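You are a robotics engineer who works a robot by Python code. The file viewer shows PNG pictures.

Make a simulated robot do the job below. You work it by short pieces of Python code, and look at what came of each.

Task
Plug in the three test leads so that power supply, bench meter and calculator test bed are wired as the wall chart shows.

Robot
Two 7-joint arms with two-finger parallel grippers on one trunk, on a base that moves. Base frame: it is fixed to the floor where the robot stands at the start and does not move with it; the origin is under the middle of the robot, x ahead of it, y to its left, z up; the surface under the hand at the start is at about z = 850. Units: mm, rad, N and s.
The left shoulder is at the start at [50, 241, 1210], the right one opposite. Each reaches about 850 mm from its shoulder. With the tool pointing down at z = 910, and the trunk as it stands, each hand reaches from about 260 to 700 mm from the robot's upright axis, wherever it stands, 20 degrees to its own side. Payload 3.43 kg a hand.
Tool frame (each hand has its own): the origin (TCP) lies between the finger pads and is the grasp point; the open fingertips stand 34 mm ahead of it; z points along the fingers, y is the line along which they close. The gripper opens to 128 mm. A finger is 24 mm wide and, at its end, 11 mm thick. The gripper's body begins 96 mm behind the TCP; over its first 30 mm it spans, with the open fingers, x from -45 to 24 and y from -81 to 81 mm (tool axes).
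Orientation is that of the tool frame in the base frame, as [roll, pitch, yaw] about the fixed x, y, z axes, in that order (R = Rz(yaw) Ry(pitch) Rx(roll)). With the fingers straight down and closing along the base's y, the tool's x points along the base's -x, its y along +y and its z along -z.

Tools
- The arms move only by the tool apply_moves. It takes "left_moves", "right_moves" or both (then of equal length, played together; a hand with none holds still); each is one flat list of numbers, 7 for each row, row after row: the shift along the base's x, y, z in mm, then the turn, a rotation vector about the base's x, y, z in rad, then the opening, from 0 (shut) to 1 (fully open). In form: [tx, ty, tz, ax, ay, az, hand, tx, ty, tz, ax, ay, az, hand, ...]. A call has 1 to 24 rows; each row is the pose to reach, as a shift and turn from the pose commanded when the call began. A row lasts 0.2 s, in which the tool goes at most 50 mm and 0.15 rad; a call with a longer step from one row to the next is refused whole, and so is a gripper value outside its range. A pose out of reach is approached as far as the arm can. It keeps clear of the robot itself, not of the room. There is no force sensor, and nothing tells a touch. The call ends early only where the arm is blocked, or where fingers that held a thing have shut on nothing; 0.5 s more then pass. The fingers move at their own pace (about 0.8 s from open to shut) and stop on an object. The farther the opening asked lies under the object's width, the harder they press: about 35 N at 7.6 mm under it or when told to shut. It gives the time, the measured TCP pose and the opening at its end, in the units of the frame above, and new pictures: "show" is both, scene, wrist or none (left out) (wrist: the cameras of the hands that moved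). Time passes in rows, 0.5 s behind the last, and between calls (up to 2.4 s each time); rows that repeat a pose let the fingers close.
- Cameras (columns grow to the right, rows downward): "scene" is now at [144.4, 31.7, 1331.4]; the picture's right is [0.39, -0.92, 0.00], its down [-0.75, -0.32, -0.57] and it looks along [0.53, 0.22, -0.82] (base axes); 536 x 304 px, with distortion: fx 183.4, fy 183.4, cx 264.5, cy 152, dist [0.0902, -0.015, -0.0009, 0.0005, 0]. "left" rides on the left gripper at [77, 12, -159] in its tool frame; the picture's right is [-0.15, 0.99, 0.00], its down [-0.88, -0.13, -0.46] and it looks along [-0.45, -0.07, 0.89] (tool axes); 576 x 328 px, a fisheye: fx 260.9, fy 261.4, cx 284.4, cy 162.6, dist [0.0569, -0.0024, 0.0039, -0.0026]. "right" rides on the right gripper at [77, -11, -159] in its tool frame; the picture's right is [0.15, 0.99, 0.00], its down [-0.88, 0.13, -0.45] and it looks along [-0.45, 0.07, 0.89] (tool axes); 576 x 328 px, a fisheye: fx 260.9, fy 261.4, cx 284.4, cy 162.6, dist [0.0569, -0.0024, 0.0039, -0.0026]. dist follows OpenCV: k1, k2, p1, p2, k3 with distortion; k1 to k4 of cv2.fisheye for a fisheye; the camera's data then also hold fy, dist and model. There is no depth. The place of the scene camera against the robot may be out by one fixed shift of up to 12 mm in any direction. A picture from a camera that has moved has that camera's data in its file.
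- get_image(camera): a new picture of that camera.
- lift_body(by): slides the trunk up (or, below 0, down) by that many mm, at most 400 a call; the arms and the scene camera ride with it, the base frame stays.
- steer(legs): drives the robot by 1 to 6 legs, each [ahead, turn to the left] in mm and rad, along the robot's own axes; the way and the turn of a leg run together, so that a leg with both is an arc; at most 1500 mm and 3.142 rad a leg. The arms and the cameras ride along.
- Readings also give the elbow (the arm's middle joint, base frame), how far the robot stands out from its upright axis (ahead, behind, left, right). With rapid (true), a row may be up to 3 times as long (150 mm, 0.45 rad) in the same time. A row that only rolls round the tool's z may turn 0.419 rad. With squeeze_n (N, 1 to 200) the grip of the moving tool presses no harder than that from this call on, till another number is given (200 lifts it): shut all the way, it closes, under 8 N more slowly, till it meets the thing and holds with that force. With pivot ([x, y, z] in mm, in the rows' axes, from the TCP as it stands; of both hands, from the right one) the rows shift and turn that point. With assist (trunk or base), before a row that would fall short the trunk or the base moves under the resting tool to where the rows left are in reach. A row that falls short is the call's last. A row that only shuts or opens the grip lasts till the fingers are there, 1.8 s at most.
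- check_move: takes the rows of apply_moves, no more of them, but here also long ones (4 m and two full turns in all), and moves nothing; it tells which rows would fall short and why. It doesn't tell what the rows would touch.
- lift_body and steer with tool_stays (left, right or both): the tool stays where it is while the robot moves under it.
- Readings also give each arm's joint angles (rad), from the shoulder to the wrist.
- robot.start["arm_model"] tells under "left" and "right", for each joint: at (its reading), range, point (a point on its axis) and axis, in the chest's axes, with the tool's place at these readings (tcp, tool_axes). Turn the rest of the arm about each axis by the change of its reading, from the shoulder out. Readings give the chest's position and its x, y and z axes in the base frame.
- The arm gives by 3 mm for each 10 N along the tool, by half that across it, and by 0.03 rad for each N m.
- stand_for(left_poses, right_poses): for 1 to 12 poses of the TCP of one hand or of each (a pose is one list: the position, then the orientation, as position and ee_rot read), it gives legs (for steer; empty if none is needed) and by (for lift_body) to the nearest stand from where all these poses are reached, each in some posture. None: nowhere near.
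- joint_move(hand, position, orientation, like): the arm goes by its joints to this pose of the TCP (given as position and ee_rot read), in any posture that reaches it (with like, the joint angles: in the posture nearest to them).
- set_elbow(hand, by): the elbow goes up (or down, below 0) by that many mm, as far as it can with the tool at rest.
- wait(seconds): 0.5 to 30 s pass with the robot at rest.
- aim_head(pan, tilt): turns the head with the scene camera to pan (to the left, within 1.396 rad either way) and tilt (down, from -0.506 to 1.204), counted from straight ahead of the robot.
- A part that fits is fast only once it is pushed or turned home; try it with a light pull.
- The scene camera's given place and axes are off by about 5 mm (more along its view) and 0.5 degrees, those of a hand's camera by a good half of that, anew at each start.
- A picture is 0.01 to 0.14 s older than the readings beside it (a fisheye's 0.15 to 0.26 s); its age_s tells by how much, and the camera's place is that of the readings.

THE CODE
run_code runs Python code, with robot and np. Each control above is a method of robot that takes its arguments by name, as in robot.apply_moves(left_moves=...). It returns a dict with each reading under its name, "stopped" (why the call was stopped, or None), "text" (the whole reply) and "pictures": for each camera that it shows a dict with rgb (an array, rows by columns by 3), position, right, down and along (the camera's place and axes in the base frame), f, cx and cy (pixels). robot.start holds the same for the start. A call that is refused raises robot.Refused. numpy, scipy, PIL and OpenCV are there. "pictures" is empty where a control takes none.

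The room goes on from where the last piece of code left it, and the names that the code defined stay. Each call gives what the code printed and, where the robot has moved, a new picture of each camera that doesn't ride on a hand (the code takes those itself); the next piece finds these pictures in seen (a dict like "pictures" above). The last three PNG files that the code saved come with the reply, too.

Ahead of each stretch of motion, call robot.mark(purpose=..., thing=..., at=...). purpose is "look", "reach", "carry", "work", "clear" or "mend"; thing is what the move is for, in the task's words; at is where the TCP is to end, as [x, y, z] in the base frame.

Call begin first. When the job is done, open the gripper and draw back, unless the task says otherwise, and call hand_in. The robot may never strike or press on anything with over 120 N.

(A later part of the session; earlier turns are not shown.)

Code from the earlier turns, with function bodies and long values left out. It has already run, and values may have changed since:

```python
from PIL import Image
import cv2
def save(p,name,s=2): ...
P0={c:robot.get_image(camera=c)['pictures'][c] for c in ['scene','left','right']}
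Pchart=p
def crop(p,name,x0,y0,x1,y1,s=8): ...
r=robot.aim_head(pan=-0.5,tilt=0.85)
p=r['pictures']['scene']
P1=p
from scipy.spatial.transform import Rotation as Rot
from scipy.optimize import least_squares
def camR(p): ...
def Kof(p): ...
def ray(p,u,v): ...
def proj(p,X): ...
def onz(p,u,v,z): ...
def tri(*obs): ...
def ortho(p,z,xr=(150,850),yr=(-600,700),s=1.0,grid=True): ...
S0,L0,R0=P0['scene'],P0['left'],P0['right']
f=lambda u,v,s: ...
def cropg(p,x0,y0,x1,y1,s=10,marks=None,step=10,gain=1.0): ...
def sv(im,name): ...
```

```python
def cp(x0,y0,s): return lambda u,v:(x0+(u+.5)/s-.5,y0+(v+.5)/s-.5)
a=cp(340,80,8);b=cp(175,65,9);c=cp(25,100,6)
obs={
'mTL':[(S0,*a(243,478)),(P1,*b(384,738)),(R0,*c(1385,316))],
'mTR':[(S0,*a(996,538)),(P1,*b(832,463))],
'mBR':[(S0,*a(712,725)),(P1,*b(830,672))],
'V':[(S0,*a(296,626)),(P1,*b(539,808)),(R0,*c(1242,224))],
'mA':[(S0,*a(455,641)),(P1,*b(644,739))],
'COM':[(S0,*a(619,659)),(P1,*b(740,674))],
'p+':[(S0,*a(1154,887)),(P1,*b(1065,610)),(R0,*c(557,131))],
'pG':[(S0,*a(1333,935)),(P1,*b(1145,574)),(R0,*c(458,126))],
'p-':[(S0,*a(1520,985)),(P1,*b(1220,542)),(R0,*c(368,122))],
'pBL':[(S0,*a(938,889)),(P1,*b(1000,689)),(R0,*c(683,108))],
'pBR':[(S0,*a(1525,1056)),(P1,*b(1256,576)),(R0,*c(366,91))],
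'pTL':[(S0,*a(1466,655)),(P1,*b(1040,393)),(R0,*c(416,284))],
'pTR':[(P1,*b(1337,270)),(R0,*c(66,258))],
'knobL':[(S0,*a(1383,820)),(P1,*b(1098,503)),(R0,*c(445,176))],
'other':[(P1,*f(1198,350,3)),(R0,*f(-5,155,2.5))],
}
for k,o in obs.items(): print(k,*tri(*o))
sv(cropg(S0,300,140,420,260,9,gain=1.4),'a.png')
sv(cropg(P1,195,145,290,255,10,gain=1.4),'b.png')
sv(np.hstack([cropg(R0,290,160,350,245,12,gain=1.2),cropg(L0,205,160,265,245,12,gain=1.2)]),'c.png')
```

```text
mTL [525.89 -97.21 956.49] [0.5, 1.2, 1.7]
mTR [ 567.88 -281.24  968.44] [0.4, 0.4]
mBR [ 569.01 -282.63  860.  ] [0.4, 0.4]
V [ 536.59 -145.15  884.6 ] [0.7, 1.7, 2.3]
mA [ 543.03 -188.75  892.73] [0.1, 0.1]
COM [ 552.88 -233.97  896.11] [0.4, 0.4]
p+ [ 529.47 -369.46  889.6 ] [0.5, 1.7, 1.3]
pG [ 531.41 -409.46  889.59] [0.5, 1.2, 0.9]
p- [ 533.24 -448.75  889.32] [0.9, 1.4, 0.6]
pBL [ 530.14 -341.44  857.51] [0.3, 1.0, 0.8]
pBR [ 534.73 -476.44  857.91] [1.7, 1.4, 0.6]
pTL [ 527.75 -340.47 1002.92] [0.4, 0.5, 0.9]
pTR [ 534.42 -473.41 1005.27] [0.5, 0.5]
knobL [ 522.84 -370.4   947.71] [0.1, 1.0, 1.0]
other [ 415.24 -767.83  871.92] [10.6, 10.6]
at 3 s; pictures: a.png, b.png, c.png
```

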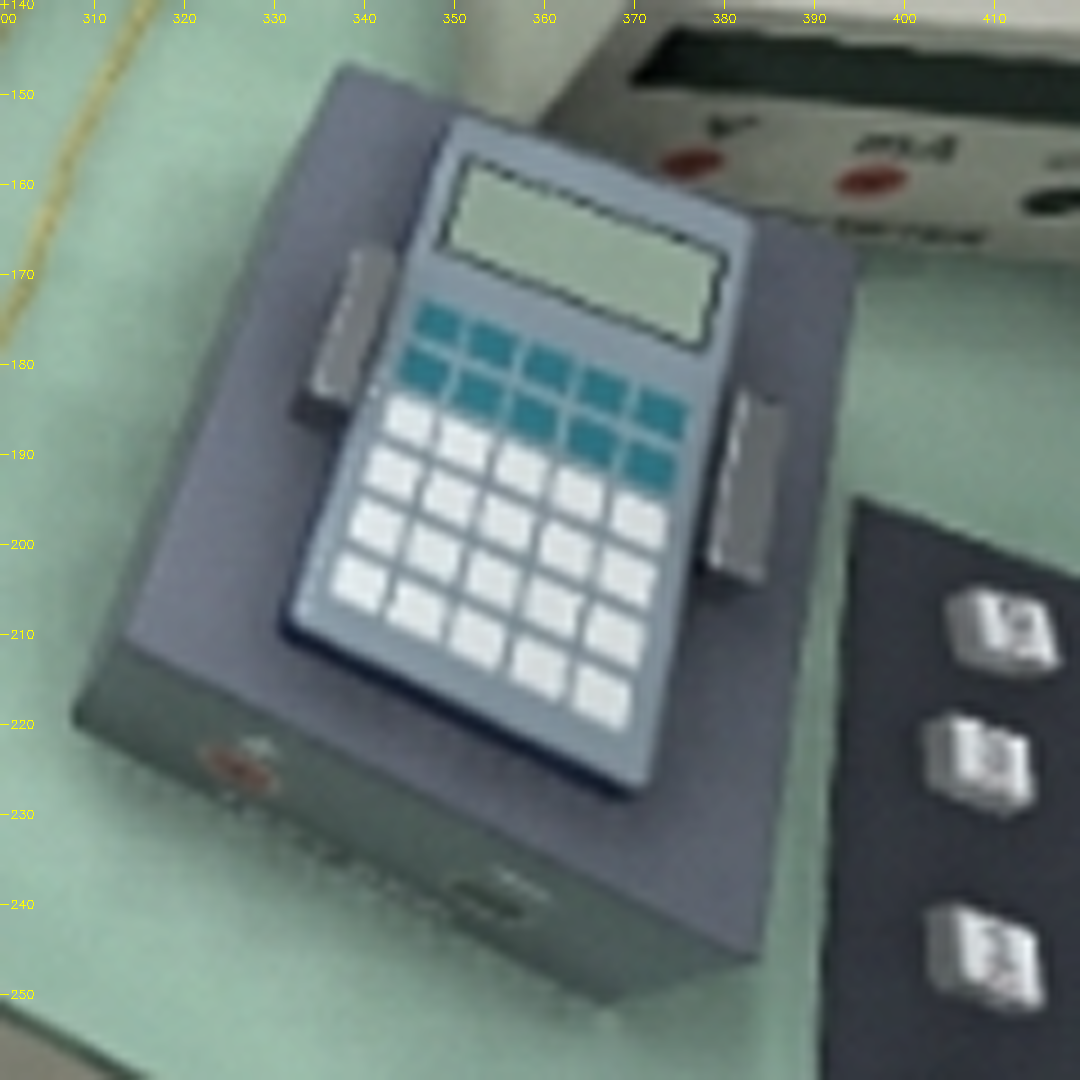

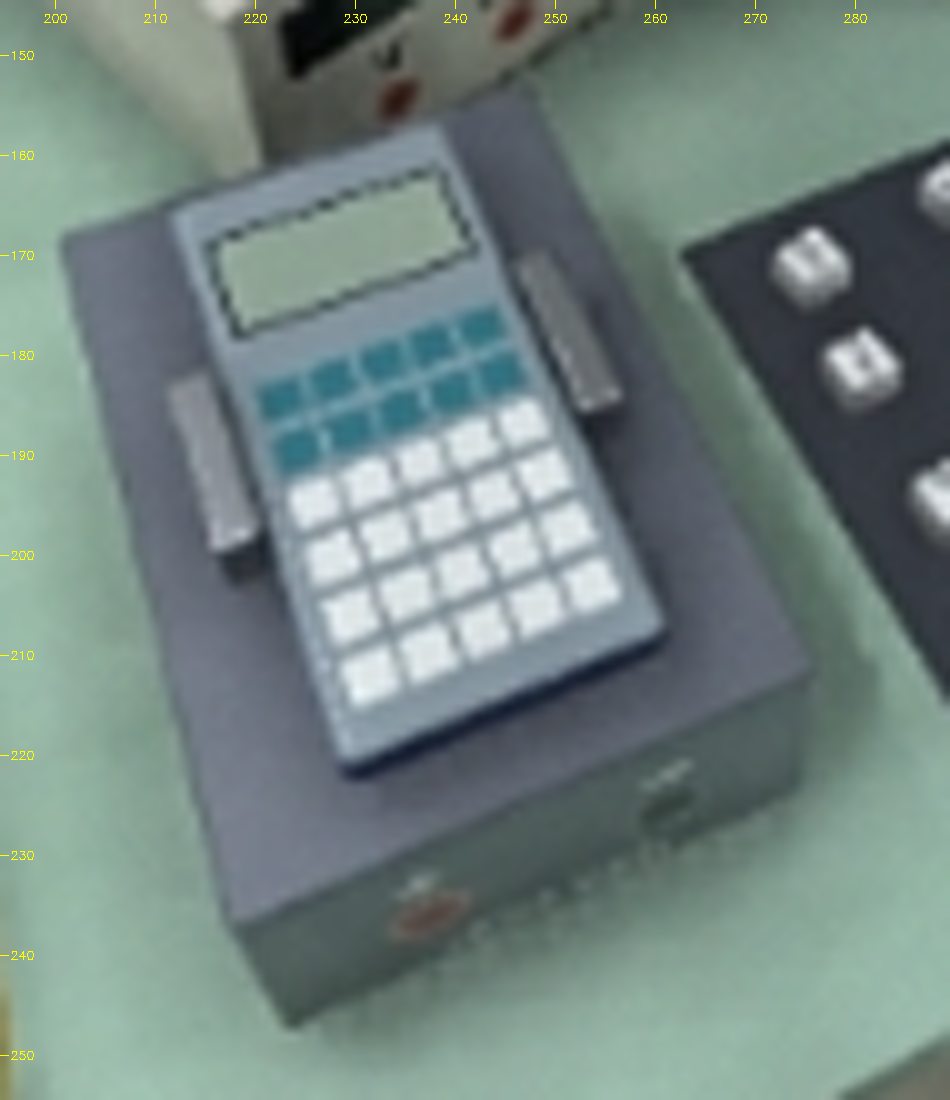

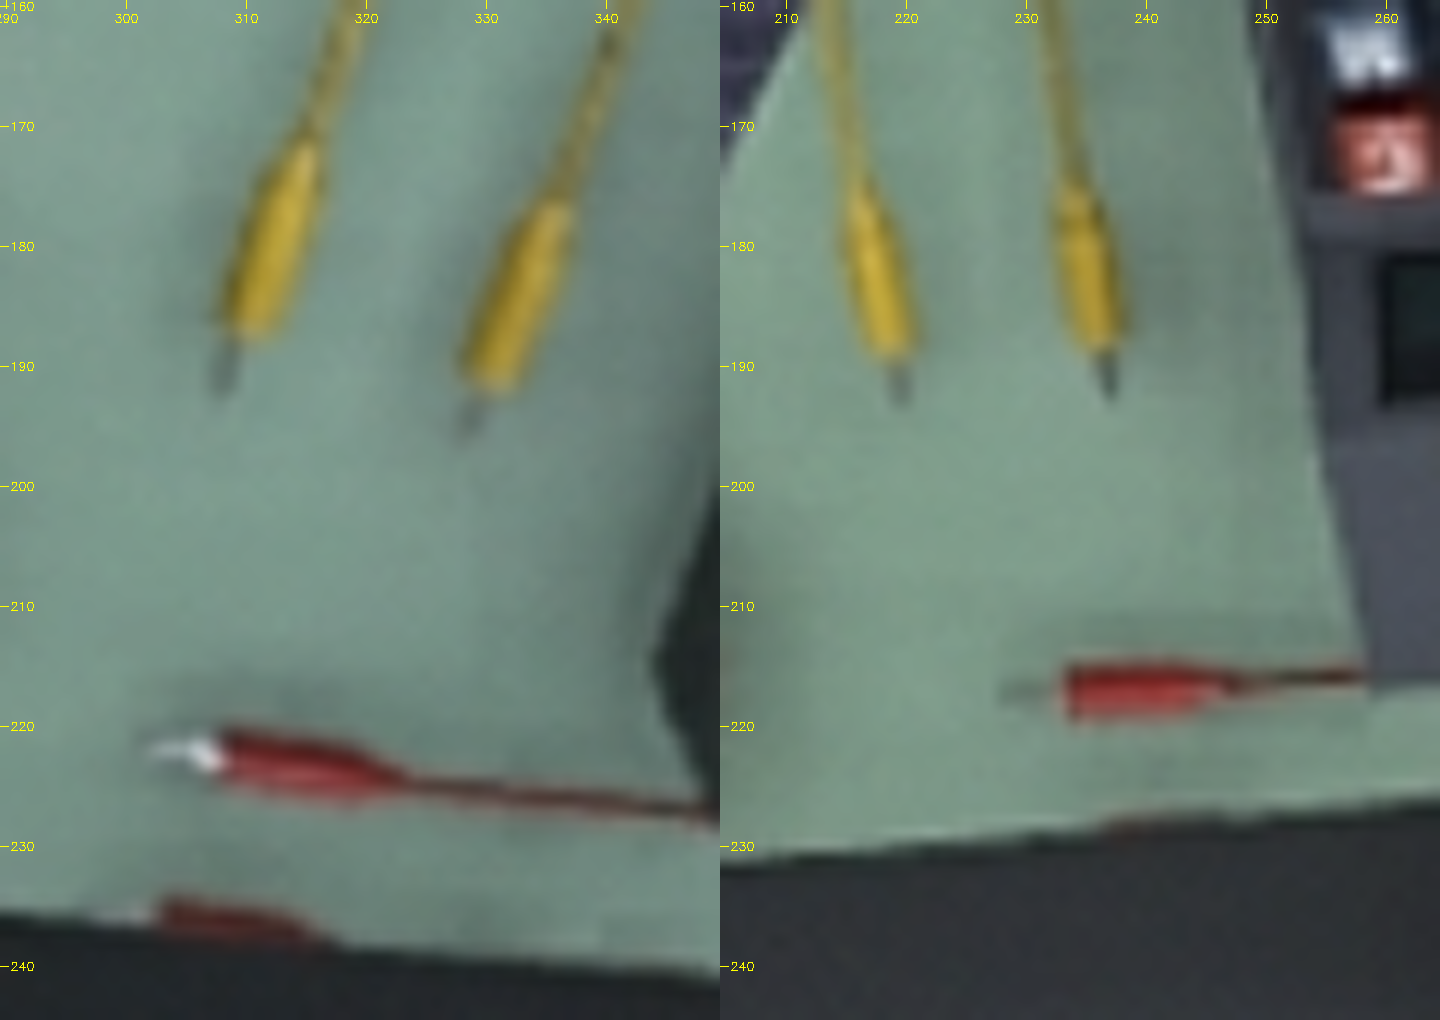

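```python
from scipy.interpolate import PchipInterpolator
from scipy.spatial.transform import Slerp
RD=np.diag([-1.,1,-1])
def RT(psi,tau,roll=0): return (Rot.from_euler('z',psi)*Rot.from_euler('x',roll)*Rot.from_euler('y',-tau)).as_matrix()@RD
def e2R(e): return Rot.from_euler('xyz',e).as_matrix()
cmd={h:[np.array(robot.start[h+'_position'],float),RD.copy(),1.0] for h in ['left','right']}
def path_rows(h,wps,n=None,v=38,w=0.11,ease=True):
    p0,R_0,o0=cmd[h]
    P=[p0]+[np.array(x[0],float) for x in wps]; Rs=[R_0]+[x[1] for x in wps]; O=[o0]+[x[2] for x in wps]
    rv=[Rot.from_matrix(R@R_0.T).as_rotvec() for R in Rs]
    seg=[max(np.linalg.norm(P[i+1]-P[i])/v,Rot.from_matrix(Rs[i+1]@Rs[i].T).magnitude()/w,1e-3) for i in range(len(wps))]
    s=np.r_[0,np.cumsum(seg)]
    if n is None: n=max(1,int(np.ceil(s[-1]+ (1 if ease and s[-1]>1 else 0))))
    sp=np.ones(n)
    if ease and n>=3: sp[0]=sp[-1]=0.5
    t=np.cumsum(sp)/sp.sum()*s[-1]
    I=PchipInterpolator(s,np.c_[np.array(P)-p0,np.array(rv),O])
    rows=I(t); rows[:,6]=np.clip(rows[:,6],0,1); return rows
LOG=[];FR=[]
def rec(r,tag):
    out={}
    for c,p in r['pictures'].items():
        p=dict(p); p['cam']=c; p['tag']=tag; p['id']=len(FR)
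        if c!='scene':
            p['cmd']=(cmd[c][0].copy(),cmd[c][1].copy())
            rr=r if c+'_position' in r else LAST
            p['tcp']=np.array(rr[c+'_position'],float); p['R']=e2R(rr[c+'_ee_rot']); p['w']=rr[c+'_width']
        FR.append(p); out[c]=p
    return out
def report(r,hs):
    for h in hs:
        R=e2R(r[h+'_ee_rot'])
        print(h,'cmd',cmd[h][0],'read-cmd',np.array(r[h+'_position'])-cmd[h][0],'rot err mrad',1e3*Rot.from_matrix(R@cmd[h][1].T).as_rotvec(),'w',r[h+'_width'],'q',r[h+'_joint angles'],'elbow',r[h+'_elbow'])
    print('stopped',r['stopped'],'base',r['robot x, y, heading'],'chest',r['chest position'])
def mk(left=None,right=None,n=None,**kw):
    W={h:x for h,x in (('left',left),('right',right)) if x is not None}
    if n is None: n=max(len(path_rows(h,x,**kw)) for h,x in W.items())
    return W,{h:path_rows(h,x,n=n,**kw) for h,x in W.items()}
def chk(left=None,right=None,**kw):
    W,rows=mk(left,right,**kw)
    r=robot.check_move(**{h+'_moves':[float(x) for x in rows[h].ravel()] for h in rows}); print(len(list(rows.values())[0]),'rows:',r['text'])
def go(left=None,right=None,tag='',show='wrist',extra={},**kw):
    global LAST
    W,rows=mk(left,right,**kw)
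    r=robot.apply_moves(show=show,**extra,**{h+'_moves':[float(x) for x in rows[h].ravel()] for h in rows})
    for h,x in W.items(): cmd[h]=[np.array(x[-1][0],float),x[-1][1].copy(),x[-1][2]]
    LAST=r; LOG.append((tag,r,{h:(cmd[h][0].copy(),cmd[h][1].copy()) for h in cmd})); report(r,W)
    if r['stopped']: print(r['text'])
    return rec(r,tag)
LAST=robot.start
x=rec({'pictures':P0},'start'); S0,L0,R0=x['scene'],x['left'],x['right']
Pchart=rec({'pictures':{'scene':Pchart}},'chart')['scene']; P1=rec({'pictures':{'scene':P1}},'instr')['scene']
def tcp_for(tip,R): return np.array(tip,float)-34*R[:,2]
TAU=np.radians(14)
Ry1=RT(-0.04,TAU)
chk(right=[(tcp_for([620,17,858],Ry1),Ry1,0.28)])
Rc=RT(0.245,TAU)
chk(right=[(tcp_for([620,17,1000],Ry1),Ry1,0.28),(tcp_for([540,-240,885],Rc),Rc,0.28)])
cc=cp(200,105,10)
print('chart +',tri((Pchart,*cc(762,462)),(P1,*f(55,92,3))))
print('chart corner',tri((Pchart,*cc(868,737)),(P1,*f(252,225,3)),(S0,*f(795,50,2.5))))
print('chart BR',tri((Pchart,*cc(978,868)),(S0,*f(820,101,2.5))))
for u,v in [(500,385),(350,422),(100,482)]: print('rear edge',onz(P1,*f(u,v,3),855))
print('red far',onz(S0,*f(815,248,2.5),860),onz(Pchart,*f(927,729,3),860))
print('red near',onz(S0,*f(806,266,2.5),860),onz(Pchart,*f(921,756,3),860))
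```

```text
10 rows: every row is in reach
15 rows: every row is in reach
chart + (array([ 869.97,  202.06, 1175.61]), [2.8, 2.8])
chart corner (array([ 858.64,  150.83, 1067.05]), [0.4, 0.6, 0.2])
chart BR (array([ 854.92,  102.69, 1017.62]), [0.3, 0.3])
rear edge [812.91  27.56 855.  ]
rear edge [822.54 188.71 855.  ]
rear edge [836.48 402.09 855.  ]
red far [767.13  42.4  860.  ] [769.07  43.12 860.  ]
red near [722.43  45.33 860.  ] [725.28  47.04 860.  ]
at 3 s; pictures: scene
```

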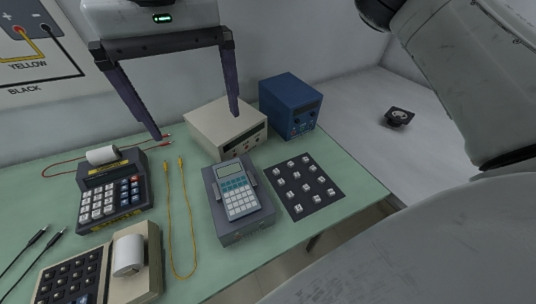

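```python
tgt=tcp_for([608,18,955],Ry1)
robot.mark(purpose='reach',thing='yellow test lead, first plug',at=list(map(float,tcp_for([617,18,860],Ry1))))
o=go(right=[(tgt,Ry1,0.3)],tag='y1_above',show='both')
A1=o['right']; save(A1,'a.png',2.5)
print(A1['position'],camR(A1).T@np.eye(3)); print((A1['position']-cmd['right'][0])@cmd['right'][1],(A1['position']-A1['tcp'])@A1['R'])
```

```text
right cmd [599.78  18.33 987.99] read-cmd [-1.08  2.27 -2.29] rot err mrad [ 0.63  1.32 -2.45] w 38.6 q [1.632, -0.016, -1.67, 0.972, -1.672, 1.398, -2.094] elbow [359.5, -215.2, 1227.4]
stopped None base [-1.0, -0.1, 0.001] chest [0.5, -0.1, 1210.2]
[ 485.4   12.  1119.8] [[-0.1   0.99 -0.04]
 [ 0.75  0.1   0.65]
 [ 0.65  0.04 -0.76]]
[  78.76  -10.9  -155.48] [  77.25  -13.32 -157.32]
at 5 s; pictures: scene, a.png
```

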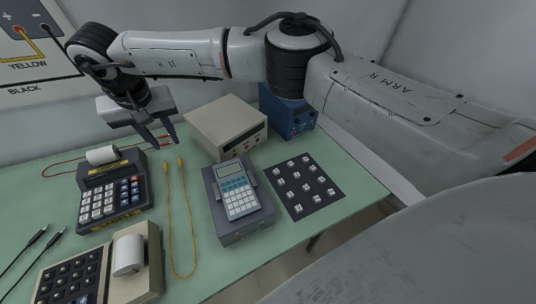

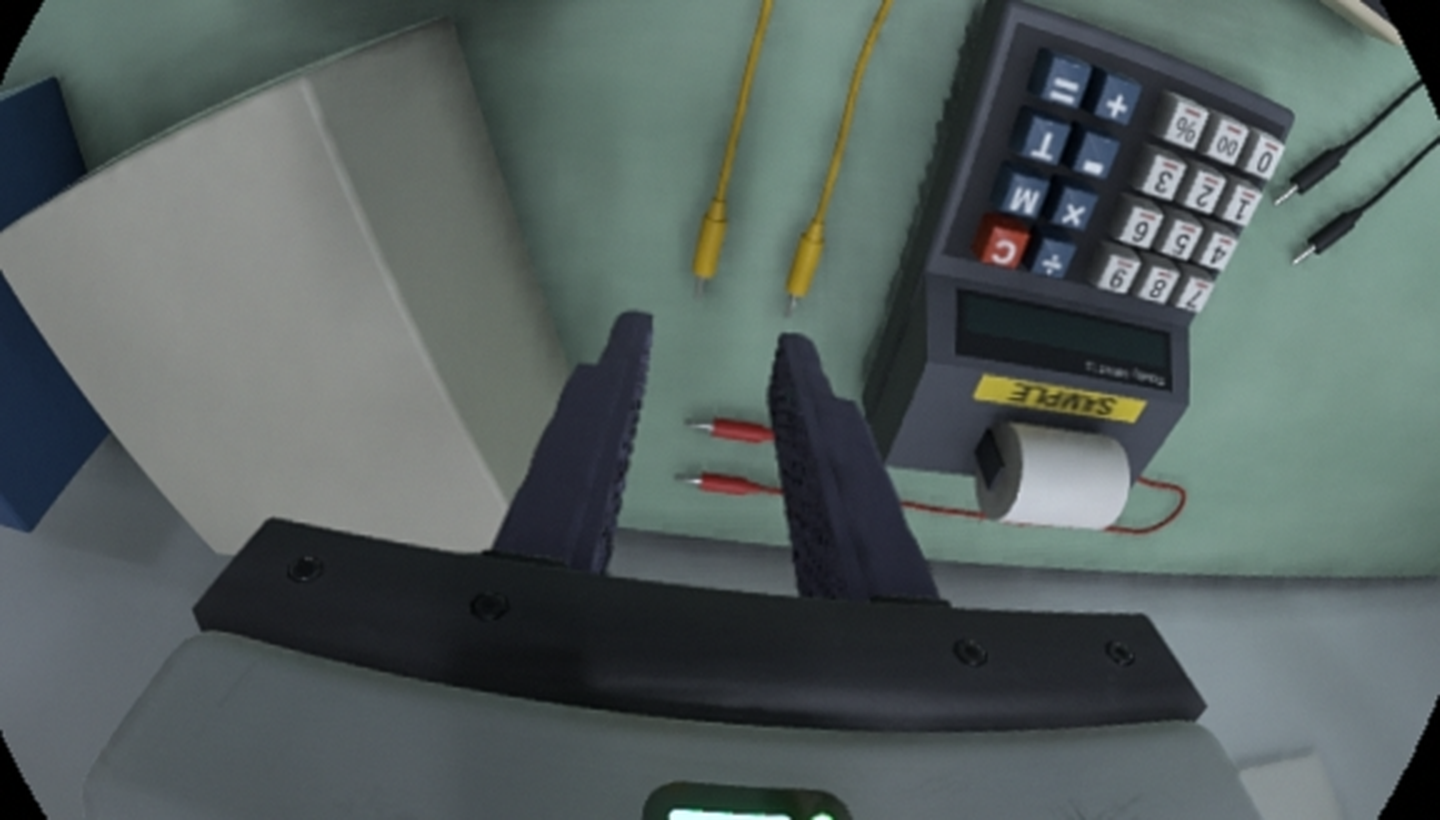

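```python
ims=[]
for i in range(4):
    r=robot.get_image(camera='right'); p=r['pictures']['right']; ims.append(p['rgb'].astype(float))
    print(p['position'],p['along'],p['age_s'],r.get('right_position'),r.get('clock'))
print(r.keys()); print(r['text'])
print([np.abs(ims[i]-ims[0]).mean() for i in range(4)],np.abs(A1['rgb']-ims[0]).mean())
print(LAST['text'])
```

```text
[ 485.4   12.  1119.8] [ 0.65  0.04 -0.76] 0.193 None None
[ 485.4   12.  1119.8] [ 0.65  0.04 -0.76] 0.193 None None
[ 485.4   12.  1119.8] [ 0.65  0.04 -0.76] 0.193 None None
[ 485.4   12.  1119.8] [ 0.65  0.04 -0.76] 0.193 None None
dict_keys(['stopped', 'text', 'taken', 'pictures'])
taken
[np.float64(0.0), np.float64(7.476629544941283), np.float64(0.9858976259033424), np.float64(3.6639284101174345)] 9.254973676038844
clock: 5.0
left_position: [383.9, 214.5, 1228.0]
left_ee_rot: [3.141, 0.0, 3.141]
left_width: 128.0
left_joint angles: [2.126, 0.796, -1.445, 1.758, -1.056, 1.984, -2.044]
left_elbow: [246.4, 451.6, 1334.8]
right_position: [598.7, 20.6, 985.7]
right_ee_rot: [3.141, 0.243, 3.099]
right_width: 38.6
right_joint angles: [1.632, -0.016, -1.67, 0.972, -1.672, 1.398, -2.094]
right_elbow: [359.5, -215.2, 1227.4]
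right joints allow a turn about the tool's z of: [5.061, -0.873]
trunk travel left (down, up): [-381.0, 20.0]
robot x, y, heading: [-1.0, -0.1, 0.001]
stands out: [620.0, 280.0, 514.0, 292.0]
chest position: [0.5, -0.1, 1210.2]
chest axes: [[1.0, 0.0, 0.0], [0.0, 1.0, -0.0001], [0.0, 0.0001, 1.0]]
head pan, tilt: [-0.501, 0.85]
at 5 s; pictures: none, as the robot has not moved
```

```python
def still(c,n=4,p=None):
    ps=[robot.get_image(camera=c)['pictures'][c] for i in range(n)]
    m=np.mean([q['rgb'].astype(float) for q in ps],0)
    if p is None: p=rec({'pictures':{c:ps[-1]}},'still')[c]
    for k in ['position','right','down','along']: p[k]=ps[-1][k]
    p['rgb']=np.round(m).astype(np.uint8); p['rgbf']=m; return p
still('right',p=A1)
AM=robot.start['arm_model']
def fk(h,q,r=None):
    m=AM[h]; T=np.eye(4)
    for i in range(7):
        R=Rot.from_rotvec(np.array(m['axis'][i])/np.linalg.norm(m['axis'][i])*(q[i]-m['at'][i])).as_matrix(); pt=np.array(m['point'][i])
        M=np.eye(4);M[:3,:3]=R;M[:3,3]=pt-R@pt; T=T@M
    p=T[:3,:3]@np.array(m['tcp'])+T[:3,3]; R=T[:3,:3]@np.array(m['tool_axes']).T
    if r is not None:
        C=np.array(r['chest axes']).T; p=C@p+r['chest position']; R=C@R
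    return p,R
for r in [robot.start,LAST]: print(fk('right',r['right_joint angles'],r)[0],r['right_position'])
sift=cv2.SIFT_create(contrastThreshold=0.015,edgeThreshold=8,enable_precise_upscale=True)
def feats(p,z=870,s=1.0,xr=(200,860),yr=(-520,750)):
    im=ortho(p,z,xr,yr,s,grid=False); g=cv2.cvtColor(im,cv2.COLOR_RGB2GRAY)
    m=cv2.erode((im.sum(2)>0).astype(np.uint8),np.ones((9,9),np.uint8))
    kp,d=sift.detectAndCompute(g,m)
    X=np.array([[xr[1]-k.pt[1]/s,yr[1]-k.pt[0]/s,z] for k in kp]); 
    p['kp']=proj(p,X); p['des']=d; p['ksz']=np.array([k.size/s for k in kp]); p['kang']=np.array([k.angle for k in kp])
    D=X-p['position']; p['kd']=D/np.linalg.norm(D,axis=1)[:,None]
def match(p,q,tol=14,maxsz=16):
    d1,d2=p['kd'],q['kd']; b=q['position']-p['position']
    cr=np.cross(d1[:,None],d2[None]); n2=(cr**2).sum(2)+1e-12
    dist=np.abs(cr@b)/np.sqrt(n2)
    t=(np.cross(b[None,None],d2[None])*cr).sum(2)/n2; Z=p['position'][2]+t*d1[:,None,2]
    da=np.abs((p['kang'][:,None]-q['kang'][None]+180)%360-180)
    ok=(dist<tol)&(Z>825)&(Z<1020)&(da<25)&(np.abs(np.log(p['ksz'][:,None]/q['ksz'][None]))<0.4)&(p['ksz'][:,None]<maxsz)
    D=np.sqrt(np.maximum((p['des']**2).sum(1)[:,None]+(q['des']**2).sum(1)[None]-2*p['des']@q['des'].T,0)); D[~ok]=1e4
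    out=[]
    for i in range(len(D)):
        j=np.argsort(D[i])[:2]
        if D[i,j[0]]<230 and D[i,j[0]]<0.75*D[i,j[1]] and D[:,j[0]].argmin()==i: out.append((i,j[0]))
    return out
for p in [S0,L0,R0,P1,A1]: feats(p); print(p['cam'],len(p['kp']))
for p,q in [(S0,R0),(P1,R0),(L0,R0),(A1,R0),(A1,L0),(A1,S0),(S0,P1),(S0,L0),(A1,P1),(L0,P1)]: print(p['id'],q['id'],len(match(p,q)))
sv(cropg(A1,220,60,350,210,8,gain=1.3),'a.png')
```

```text
[ 435.15  -68.95 1150.16] [433.7, -69.2, 1150.2]
[599.03  19.99 985.81] [598.7, 20.6, 985.7]
scene 1612
left 2104
right 1628
scene 1348
right 676
0 2 195
4 2 136
1 2 139
6 2 26
6 1 46
6 0 30
0 4 324
0 1 176
6 4 39
1 4 169
at 5 s; pictures: a.png
```

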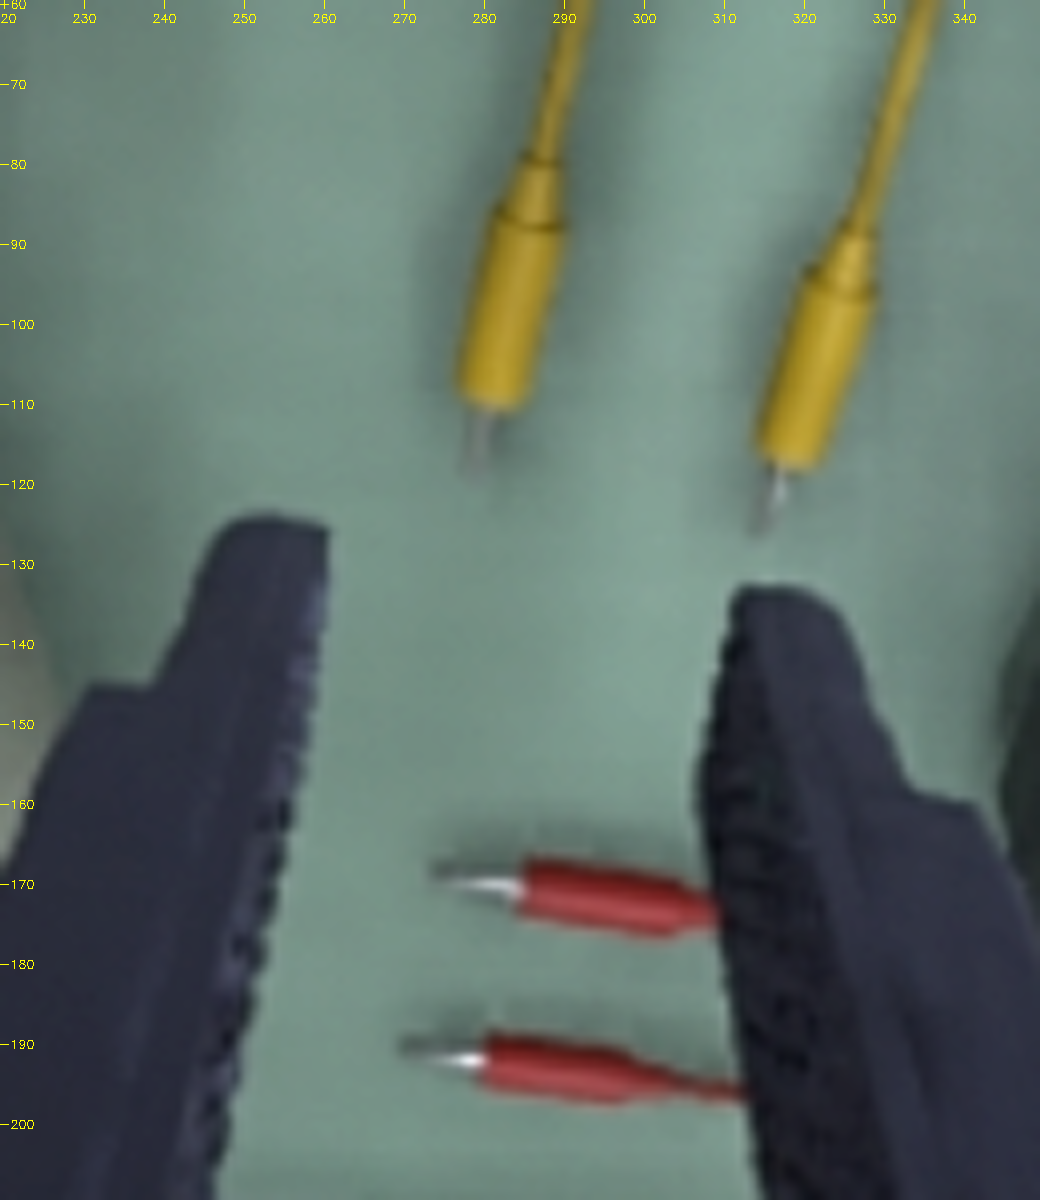

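```python
MC={}
def pairs_for(frames):
    for i,p in enumerate(frames):
        if 'kp' not in p: feats(p)
    for i,p in enumerate(frames):
        for q in frames[i+1:]:
            if (p['id'],q['id']) not in MC: MC[(p['id'],q['id'])]=match(p,q) if np.linalg.norm(p['position']-q['position'])>25 else []
def camdirs(p,uv):
    pt=np.array(uv,float).reshape(-1,1,2)
    if p['model']=='fisheye': n=cv2.fisheye.undistortPoints(pt,Kof(p),np.array(p['dist'],float))[:,0]
    else: n=cv2.undistortPointsIter(pt,Kof(p),np.array(p['dist'],float),None,None,(3,100,1e-9))[:,0]
    d=np.c_[n,np.ones(len(n))]; return d/np.linalg.norm(d,axis=1)[:,None]
def tracks_for(frames):
    pairs_for(frames); par={}
    def find(a):
        while par.setdefault(a,a)!=a: a=par[a]
        return a
    key=lambda p,i:(p['id'],round(p['kp'][i,0],2),round(p['kp'][i,1],2))
    for i,p in enumerate(frames):
        for q in frames[i+1:]:
            for a_,b_ in MC[(p['id'],q['id'])]: par[find(key(p,a_))]=find(key(q,b_))
    G={}
    for k in par: G.setdefault(find(k),[]).append(k)
    return [t for t in G.values() if len({k[0] for k in t})==len(t)]
def corrected(p,m,e=None):
    q=dict(p); R=camR(p); pos=p['position']+R@m[:3]; R=R@Rot.from_rotvec(m[3:]*1e-3).as_matrix()
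    if e is not None: pos=pos+e[:3]; R=Rot.from_rotvec(e[3:]*1e-3).as_matrix()@R
    q['position']=pos;q['right'],q['down'],q['along']=R.T; return q
CAMS=['scene','left','right']
def ba(frames,tracks,sp=0.7,sr=1.5,sig=0.35,verbose=True):
    idx={p['id']:i for i,p in enumerate(frames)}; x=np.zeros(18+6*len(frames))
    pri=np.r_[[7]*3,[7]*3,([2.5]*3+[4]*3)*2,([sp]*3+[sr]*3)*len(frames)]
    for it,thr in enumerate([3,1.2,0.9,None]):
        fi=np.array([idx[k[0]] for t in tracks for k in t]); ti=np.array([j for j,t in enumerate(tracks) for k in t]); uv=np.array([k[1:] for t in tracks for k in t])
        dc=np.zeros((len(fi),3))
        for i,p in enumerate(frames):
            if (fi==i).any(): dc[fi==i]=camdirs(p,uv[fi==i])
        ff=np.array([p['f'] for p in frames])[fi]
        def geo(x):
            Q=[corrected(p,x[6*CAMS.index(p['cam']):][:6],x[18+6*i:][:6]) for i,p in enumerate(frames)]
            O=np.array([q['position'] for q in Q])[fi]; d=np.einsum('nij,nj->ni',np.array([camR(q) for q in Q])[fi],dc)
            M=np.eye(3)-d[:,:,None]*d[:,None,:]; w=(ff/((O[:,2]-860)/np.maximum(-d[:,2],0.2)))**2
            A=np.zeros((len(tracks),3,3));B=np.zeros((len(tracks),3)); np.add.at(A,ti,M*w[:,None,None]); np.add.at(B,ti,np.einsum('nij,nj->ni',M,O)*w[:,None])
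            X=np.linalg.solve(A,B[...,None])[...,0]; V=X[ti]-O; V/=np.linalg.norm(V,axis=1)[:,None]
            return (V-d)*ff[:,None],X,Q
        c_=2.0 if it==0 else 0.5
        def res(x):
            e=geo(x)[0]; n2=(e**2).sum(1)+1e-12; e=e*np.sqrt(c_**2*np.log1p(n2/c_**2)/n2)[:,None]
            return np.r_[e.ravel()/sig,x/pri]
        s=least_squares(res,x,diff_step=None,x_scale=1.0,max_nfev=15); x=s.x; e,X,Q=geo(x); en=np.linalg.norm(e,axis=1)
        if thr:
            bad=set(ti[en>thr]); tracks=[t for j,t in enumerate(tracks) if j not in bad]
    if verbose:
        print('tracks',len(tracks),'rms',np.sqrt((en**2).mean()))
        for i,c in enumerate(CAMS): print(c,x[6*i:6*i+6])
        for i,p in enumerate(frames): print(p['id'],p['cam'],p['tag'],(fi==i).sum(),x[18+6*i:][:6])
    return {c:x[6*i:6*i+6] for i,c in enumerate(CAMS)},{q['id']:q for q in Q},X,tracks
frames=[S0,L0,R0,Pchart,P1,A1]
MT,Q,X,TR=ba(frames,tracks_for(frames))
m=np.array([len(t)>=3 for t in TR])
print(np.histogram(X[m,2],bins=np.arange(840,872,2)))
a=cp(220,60,8);c=cp(290,160,12);l=lambda u,v:cp(205,160,12)(u-720,v)
q=lambda p:Q[p['id']]
print('yR',tri((q(A1),*a(512,308)),(q(R0),*c(266,262)),(q(L0),*l(880,292))))
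print('yL',tri((q(A1),*a(815,369)),(q(R0),*c(513,318)),(q(L0),*l(1091,287))))
print('red front',tri((q(A1),*a(522,886)),(q(R0),*c(222,757)),(q(L0),*l(1065,692))))
for p in [R0,A1]:
    w=p['w']/2
    print(proj(q(p),p['tcp']+np.array([[12,-w,34],[12,w,34],[-12,-w,34],[-12,w,34]])@p['R'].T))
```

```text
tracks 507 rms 0.2366090789286813
scene [ 4.37  0.38 -0.73 -0.39 -3.6   2.51]
left [ 0.96  2.89  1.15 -6.18 -1.48  1.74]
right [ 3.44  0.2  -2.56  3.47 -1.35  0.39]
0 scene start 337 [-0.    0.03 -0.4   0.89 -0.59 -0.24]
1 left start 203 [ 0.25  0.04  0.02 -0.19 -0.84 -0.31]
2 right start 203 [-0.12 -0.13  0.04 -0.49  0.09 -0.01]
3 scene chart 149 [-0.37 -0.26  0.11 -0.15  0.93  0.65]
4 scene instr 319 [ 0.26 -0.06  0.08 -0.76  0.37 -0.3 ]
6 right y1_above 58 [-0.01  0.39  0.14  0.3   0.35 -0.06]
(array([ 0,  0,  0,  0,  1,  1,  3,  3,  3,  5,  3,  5,  2,  7, 19]), array([840, 842, 844, 846, 848, 850, 852, 854, 856, 858, 860, 862, 864, 866, 868, 870]))
yR (array([615.96,  17.19, 860.1 ]), [1.5, 1.2, 0.4])
yL (array([619.96,  60.88, 861.29]), [1.4, 1.2, 0.2])
red front (array([720.85,  29.63, 862.22]), [1.0, 1.0, 0.5])
[[202.17 114.88]
 [360.53 136.83]
 [201.57 142.75]
 [353.17 162.97]]
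[[260.05 123.95]
 [308.68 130.75]
 [256.89 151.62]
 [303.34 157.85]]
at 5 s; pictures: none, as the robot has not moved
```

```python
def rect(p,O,U,V,ur,vr,s=8,step=10,gain=1.3,grid=True,raw=False):
    us=ur[0]+(np.arange(int((ur[1]-ur[0])*s))+.5)/s; vs=vr[1]-(np.arange(int((vr[1]-vr[0])*s))+.5)/s
    UU,VV=np.meshgrid(us,vs); X=np.array(O,float)+UU.reshape(-1,1)*np.array(U)+VV.reshape(-1,1)*np.array(V)
    uv=proj(p,X).astype(np.float32); src=p.get('rgbf',p['rgb']).astype(np.float32)
    im=cv2.remap(src,uv[:,0].reshape(UU.shape),uv[:,1].reshape(UU.shape),cv2.INTER_CUBIC)
    if raw: return im,us,vs
    im=np.clip(im*gain,0,255).astype(np.uint8)
    if grid:
        ov=im.copy()
        for u in range(int(np.ceil(ur[0]/step))*step,int(ur[1]),step):
            k=int((u-ur[0])*s); cv2.line(ov,(k,0),(k,im.shape[0]),(255,255,255),1)
        for v in range(int(np.ceil(vr[0]/step))*step,int(vr[1]),step):
            k=int((vr[1]-v)*s); cv2.line(ov,(0,k),(im.shape[1],k),(255,255,255),1)
        im=cv2.addWeighted(im,0.65,ov,0.35,0)
        for u in range(int(np.ceil(ur[0]/step))*step,int(ur[1]),step): cv2.putText(im,str(u),(int((u-ur[0])*s)+2,12),0,0.4,(255,255,0),1)
        for v in range(int(np.ceil(vr[0]/step))*step,int(vr[1]),step): cv2.putText(im,str(v),(2,int((vr[1]-v)*s)-2),0,0.4,(255,255,0),1)
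    return im
sv(rect(q(A1),[0,0,861],[1,0,0],[0,1,0],(580,790),(0,80),s=7),'a.png')
sv(np.hstack([cropg(R0,165,105,215,170,12,gain=1.8),cropg(R0,350,130,400,195,12,gain=1.8)]),'b.png')
```

```text
at 5 s; pictures: a.png, b.png
```

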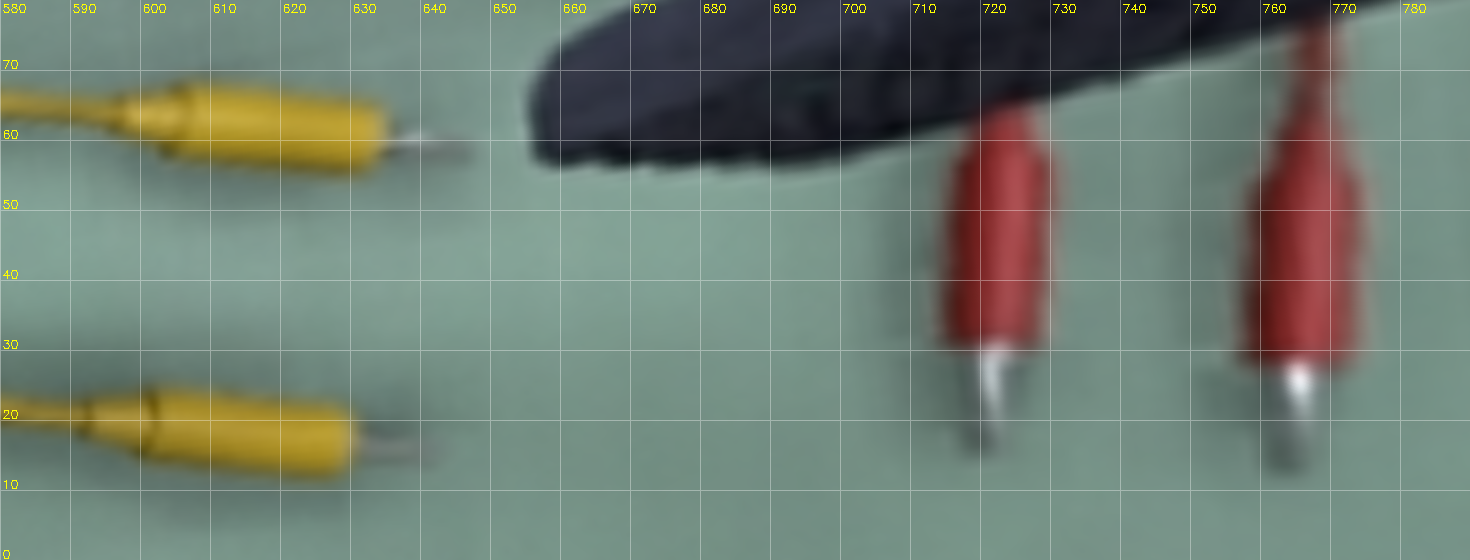

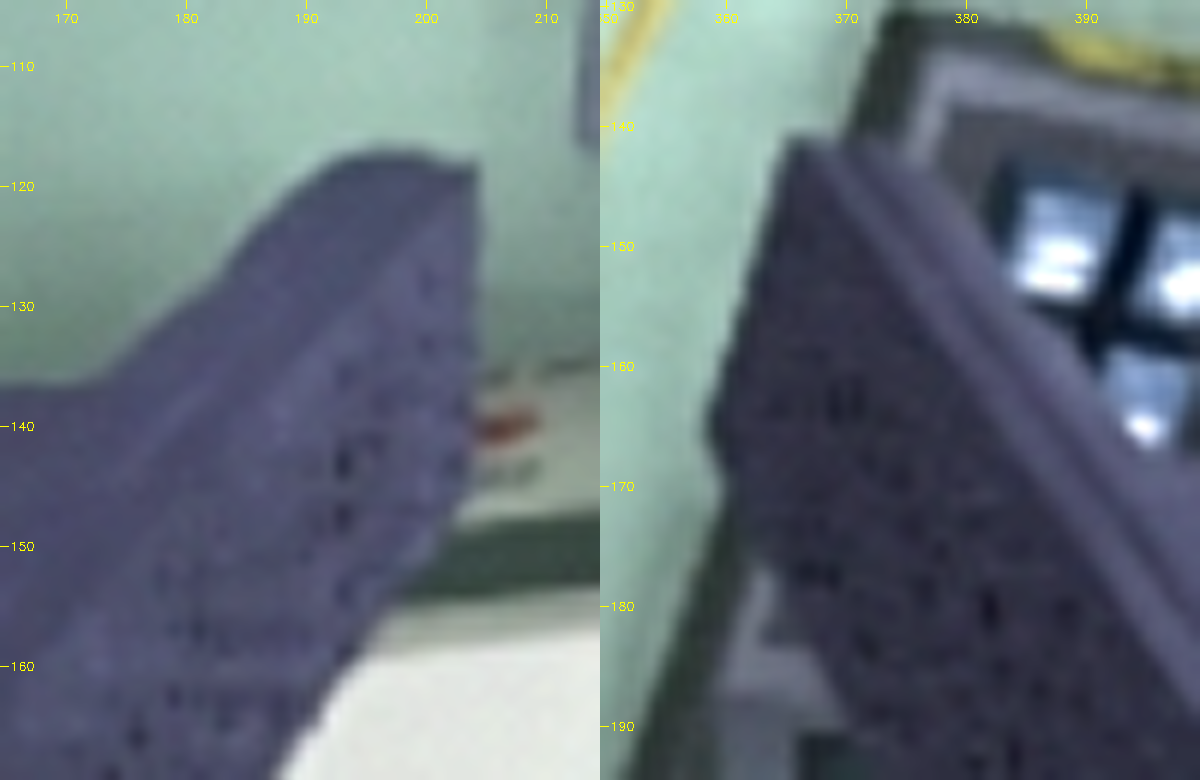

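```python
TIPS={'right':[(127.9,(204.2,118.0),(365.0,140.6)),(38.6,(260.3,125.3),(311.3,132.8))]}
CT={}
def calib_tool(h,frames):
    ps=[p for p in frames if p['cam']==h]
    Rct=Rot.from_matrix([p['R'].T@camR(Q[p['id']]) for p in ps]).mean().as_matrix()
    t0=np.mean([(Q[p['id']]['position']-p['tcp'])@p['R'] for p in ps],0)
    def cam(t):
        c=dict(ps[0]); c['position']=t; c['right'],c['down'],c['along']=Rct.T; return c
    def res(x):
        return np.concatenate([(proj(cam(x[:3]),[[12,-w/2-x[3],34],[12,w/2+x[3],34]])-np.array([a_,b_])).ravel()/0.3 for w,a_,b_ in TIPS[h]]+[(x[:3]-t0)/2.5])
    s=least_squares(res,np.r_[t0,1.]); print(h,'cam in tool',t0,'->',s.x,'res',s.fun)
    CT[h]=(s.x[:3],Rct)
calib_tool('right',frames)
def vtool(p):
    c=Q[p['id']]; t,Rct=CT[p['cam']]; R=camR(c)@Rct.T; return c['position']-R@t,R
pv,Rv=vtool(A1); print(pv,pv-cmd['right'][0],1e3*Rot.from_matrix(Rv@cmd['right'][1].T).as_rotvec())
def grasp_pose(center,psi,tau,below=4.0,back=2.0):
    # rear (lowest) fingertip corner 'below' mm under the plug axis; finger middle 'back' mm behind the body's middle
    R=RT(psi,tau); ax=np.array([np.cos(psi),np.sin(psi),0])
    tip=np.array(center,float)-back*ax+np.array([0,0,-below+12*np.sin(tau)])
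    return tip-34*R[:,2],R
TAU=np.radians(12)
g,Rg=grasp_pose([614,18.2,861],-0.10,TAU,back=0)
print(g)
o=go(right=[(g-(pv-cmd['right'][0])+[0,0,20],Rg,0.24)],tag='y1_near')
A2=still('right',p=o['right']); save(A2,'a.png',2.5)
```

```text
right cam in tool [  77.7    -8.75 -159.65] -> [  78.84  -10.89 -157.56    0.81] res [-0.11  0.93 -0.34  0.31 -0.03 -0.07  0.4  -1.24  0.45 -0.86  0.83]
[598.43  21.85 988.01] [-1.35  3.52  0.02] [ 0.43  0.52 -2.08]
[606.97  18.91 892.75]
right cmd [608.31  15.39 912.73] read-cmd [-1.01  0.11 -2.83] rot err mrad [ 0.14 -2.59 -0.51] w 32.6 q [1.503, -0.072, -1.721, 0.827, -1.707, 1.306, -2.105] elbow [357.1, -198.0, 1185.6]
stopped None base [-1.0, -0.1, 0.001] chest [0.5, -0.1, 1210.2]
at 6 s; pictures: scene, a.png
```

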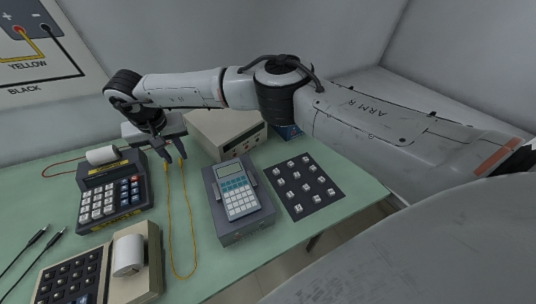

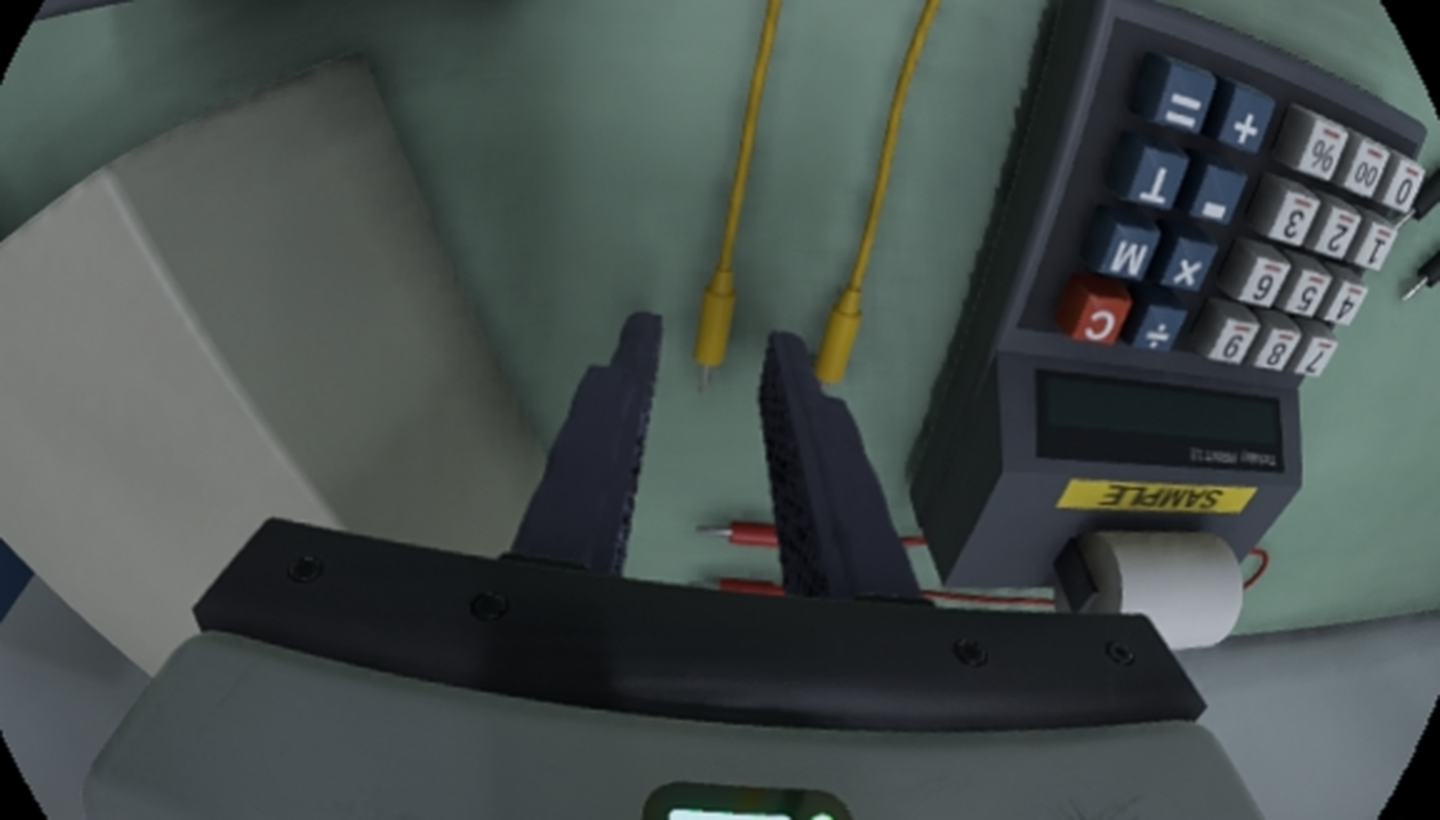

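```python
from scipy.special import erf
from scipy.spatial import ConvexHull
def circ(c,ax,r,n=24):
    u=np.cross(ax,[0.01,0.02,1.]) if abs(ax[2])<0.9 else np.cross(ax,[0,1.,0]); u/=np.linalg.norm(u); v=np.cross(ax,u); t=np.linspace(0,2*np.pi,n,endpoint=False)
    return c+r*(np.cos(t)[:,None]*u+np.sin(t)[:,None]*v)
def sdh(pts,G):
    e=ConvexHull(pts).equations; return (G@e[:,:2].T+e[:,2]).max(1)
PL=dict(L=28.,r=5.,pin=15.,boot=9.)
def plug_sd(c,ctr,ax,G,L=None,r=None):
    L=L or PL['L']; r=r or PL['r']
    body=sdh(proj(c,np.r_[circ(ctr-ax*L/2,ax,r),circ(ctr+ax*L/2,ax,r)]),G)
    boot=sdh(proj(c,np.r_[circ(ctr-ax*L/2,ax,3.7),circ(ctr-ax*(L/2+PL['boot']),ax,2.7)]),G)
    cab=sdh(proj(c,np.r_[circ(ctr-ax*L/2,ax,1.7),circ(ctr-ax*(L/2+25),ax,1.7)]),G)
    return body,np.minimum(np.minimum(body,boot),cab)
def score(rgb,col):
    rgb=rgb.astype(float)+4
    if col=='yellow': return (rgb[...,0]*0.6-rgb[...,2])
    if col=='red': return (rgb[...,0]*0.5-rgb[...,1])
    return -rgb[...,1]
def axis(psi,el=0): return np.array([np.cos(psi)*np.cos(el),np.sin(psi)*np.cos(el),np.sin(el)])
def fit_plug(cams,ctr,psi,col,free_shape=False,zprior=None,show=None):
    D=[]
    for c in cams:
        u=proj(c,ctr)[0]; x0,y0=int(u[0])-35,int(u[1])-35
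        yy,xx=np.mgrid[max(y0,0):min(y0+70,c['rgb'].shape[0]),max(x0,0):min(x0+70,c['rgb'].shape[1])]; G=np.c_[xx.ravel(),yy.ravel()].astype(float)
        b_,_=plug_sd(c,np.array(ctr,float),axis(psi),G); m=b_<5; G=G[m]
        px=c.get('rgbf',c['rgb'])[G[:,1].astype(int),G[:,0].astype(int)].astype(float)
        fing=cv2.dilate(((c['rgb'][...,2].astype(int)-c['rgb'][...,1])>7).astype(np.uint8)&((c['rgb'][...,2].astype(int)-c['rgb'][...,0])>5).astype(np.uint8),np.ones((5,5),np.uint8))[G[:,1].astype(int),G[:,0].astype(int)]>0
        if col=='black': fing[:]=False
        D.append((c,G[~fing],score(px[~fing],col)))
    def res(x):
        out=[]
        for c,G,y in D:
            _,d=plug_sd(c,x[:3],axis(x[3]/20),G,*(x[5:7] if free_shape else ()))
            a_=0.5-0.5*erf(d/(x[4]*1.414)); A=np.c_[a_,np.ones(len(a_))]; k=np.linalg.lstsq(A,y,rcond=None)[0]; out.append((A@k-y)/y.std()*2)
        if zprior: out.append([(x[2]-zprior[0])/zprior[1]])
        return np.concatenate(out)
    x0=np.r_[ctr,psi*20,0.9,([PL['L'],PL['r']] if free_shape else [])]
    s=least_squares(lambda d:res(x0+d),np.zeros(len(x0)),loss='soft_l1'); x=x0+s.x; x[3]/=20
    print('plug',x[:3],'psi %.4f'%x[3],x[4:],'rms %.2f'%np.sqrt((s.fun**2).mean()))
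    if show:
        ims=[]
        for c in cams:
            u=proj(c,x[:3])[0].astype(int); ax=axis(x[3]); x0_,y0_=np.clip(u[0]-25,0,c['rgb'].shape[1]-50),np.clip(u[1]-35,0,c['rgb'].shape[0]-70)
            ims.append(cropg(c,x0_,y0_,x0_+50,y0_+70,8,marks=proj(c,np.r_[circ(x[:3]-ax*14,ax,5,8),circ(x[:3]+ax*14,ax,5,8),[x[:3]+ax*29]]),gain=1.3))
        sv(np.hstack(ims),show)
    return x[:3],x[3]
frames=[S0,L0,R0,Pchart,P1,A1,A2]
MT,Q,X,TR=ba(frames,tracks_for(frames)); calib_tool('right',frames)
yR=fit_plug([q(p) for p in [R0,L0,A1,A2]],[614,18.2,861],-0.1,'yellow',True,show='a.png')
fit_plug([q(p) for p in [A1,A2]],*yR,'yellow',True)
fit_plug([q(p) for p in [L0,A1,A2,S0,P1,Pchart]],*yR,'yellow',True)
yL=fit_plug([q(p) for p in [R0,L0,A1,A2]],[618.5,61.5,861],-0.12,'yellow',True)
rN=fit_plug([q(p) for p in [R0,L0,A1,A2]],[721.8,44,861],-1.62,'red',True,show='b.png')
for p in [R0,A1,A2]:
    pv,Rv=vtool(p); print(pv,pv-p['cmd'][0],pv-p['tcp'],1e3*Rot.from_matrix(Rv@p['cmd'][1].T).as_rotvec())
```

```text
tracks 568 rms 0.23441112463537372
scene [ 4.36  0.41 -0.51 -0.82 -4.14  2.33]
left [ 1.3   2.86  1.32 -5.88 -1.12  1.37]
right [ 3.22  0.65 -2.06  4.2  -0.93  0.55]
0 scene start 335 [-0.    0.05 -0.36  0.96 -0.62 -0.19]
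1 left start 202 [ 0.26  0.06  0.01 -0.17 -0.8  -0.24]
2 right start 203 [-0.25 -0.01  0.   -0.49  0.13  0.52]
3 scene chart 143 [-0.37 -0.23  0.11  0.    1.05  0.66]
4 scene instr 311 [ 0.22 -0.09  0.04 -0.94  0.47 -0.24]
6 right y1_above 124 [-0.34  0.57 -0.06  0.2   0.58 -0.67]
7 right y1_near 112 [ 0.48 -0.34  0.24  0.27 -0.18  0.11]
right cam in tool [  77.73   -8.63 -160.16] -> [  78.72  -11.01 -157.68    0.83] res [-0.09  0.88 -0.41  0.36 -0.05 -0.09  0.45 -1.22  0.4  -0.95  0.99]
plug [615.07  18.15 858.84] psi -0.0987 [ 1.3  26.74  5.28] rms 0.34
plug [615.02  18.27 858.91] psi -0.1007 [ 1.33 26.8   5.27] rms 0.22
plug [614.26  18.19 860.2 ] psi -0.0966 [ 1.28 26.45  5.27] rms 0.31
plug [618.93  61.57 859.65] psi -0.0982 [ 1.3  26.48  5.31] rms 0.31
plug [723.94  45.26 858.67] psi -1.6285 [ 1.07 28.43  5.41] rms 0.84
[ 436.12  -66.06 1151.64] [2.42 3.14 1.44] [2.42 3.14 1.44] [ 0.54 -1.1  -0.81]
[598.67  21.87 987.56] [-1.11  3.54 -0.43] [-0.03  1.27  1.86] [ 0.31  0.8  -3.06]
[606.88  18.29 914.01] [-1.43  2.9   1.27] [-0.42  2.79  4.11] [ 0.42 -2.98  0.32]
at 6 s; pictures: a.png, b.png
```

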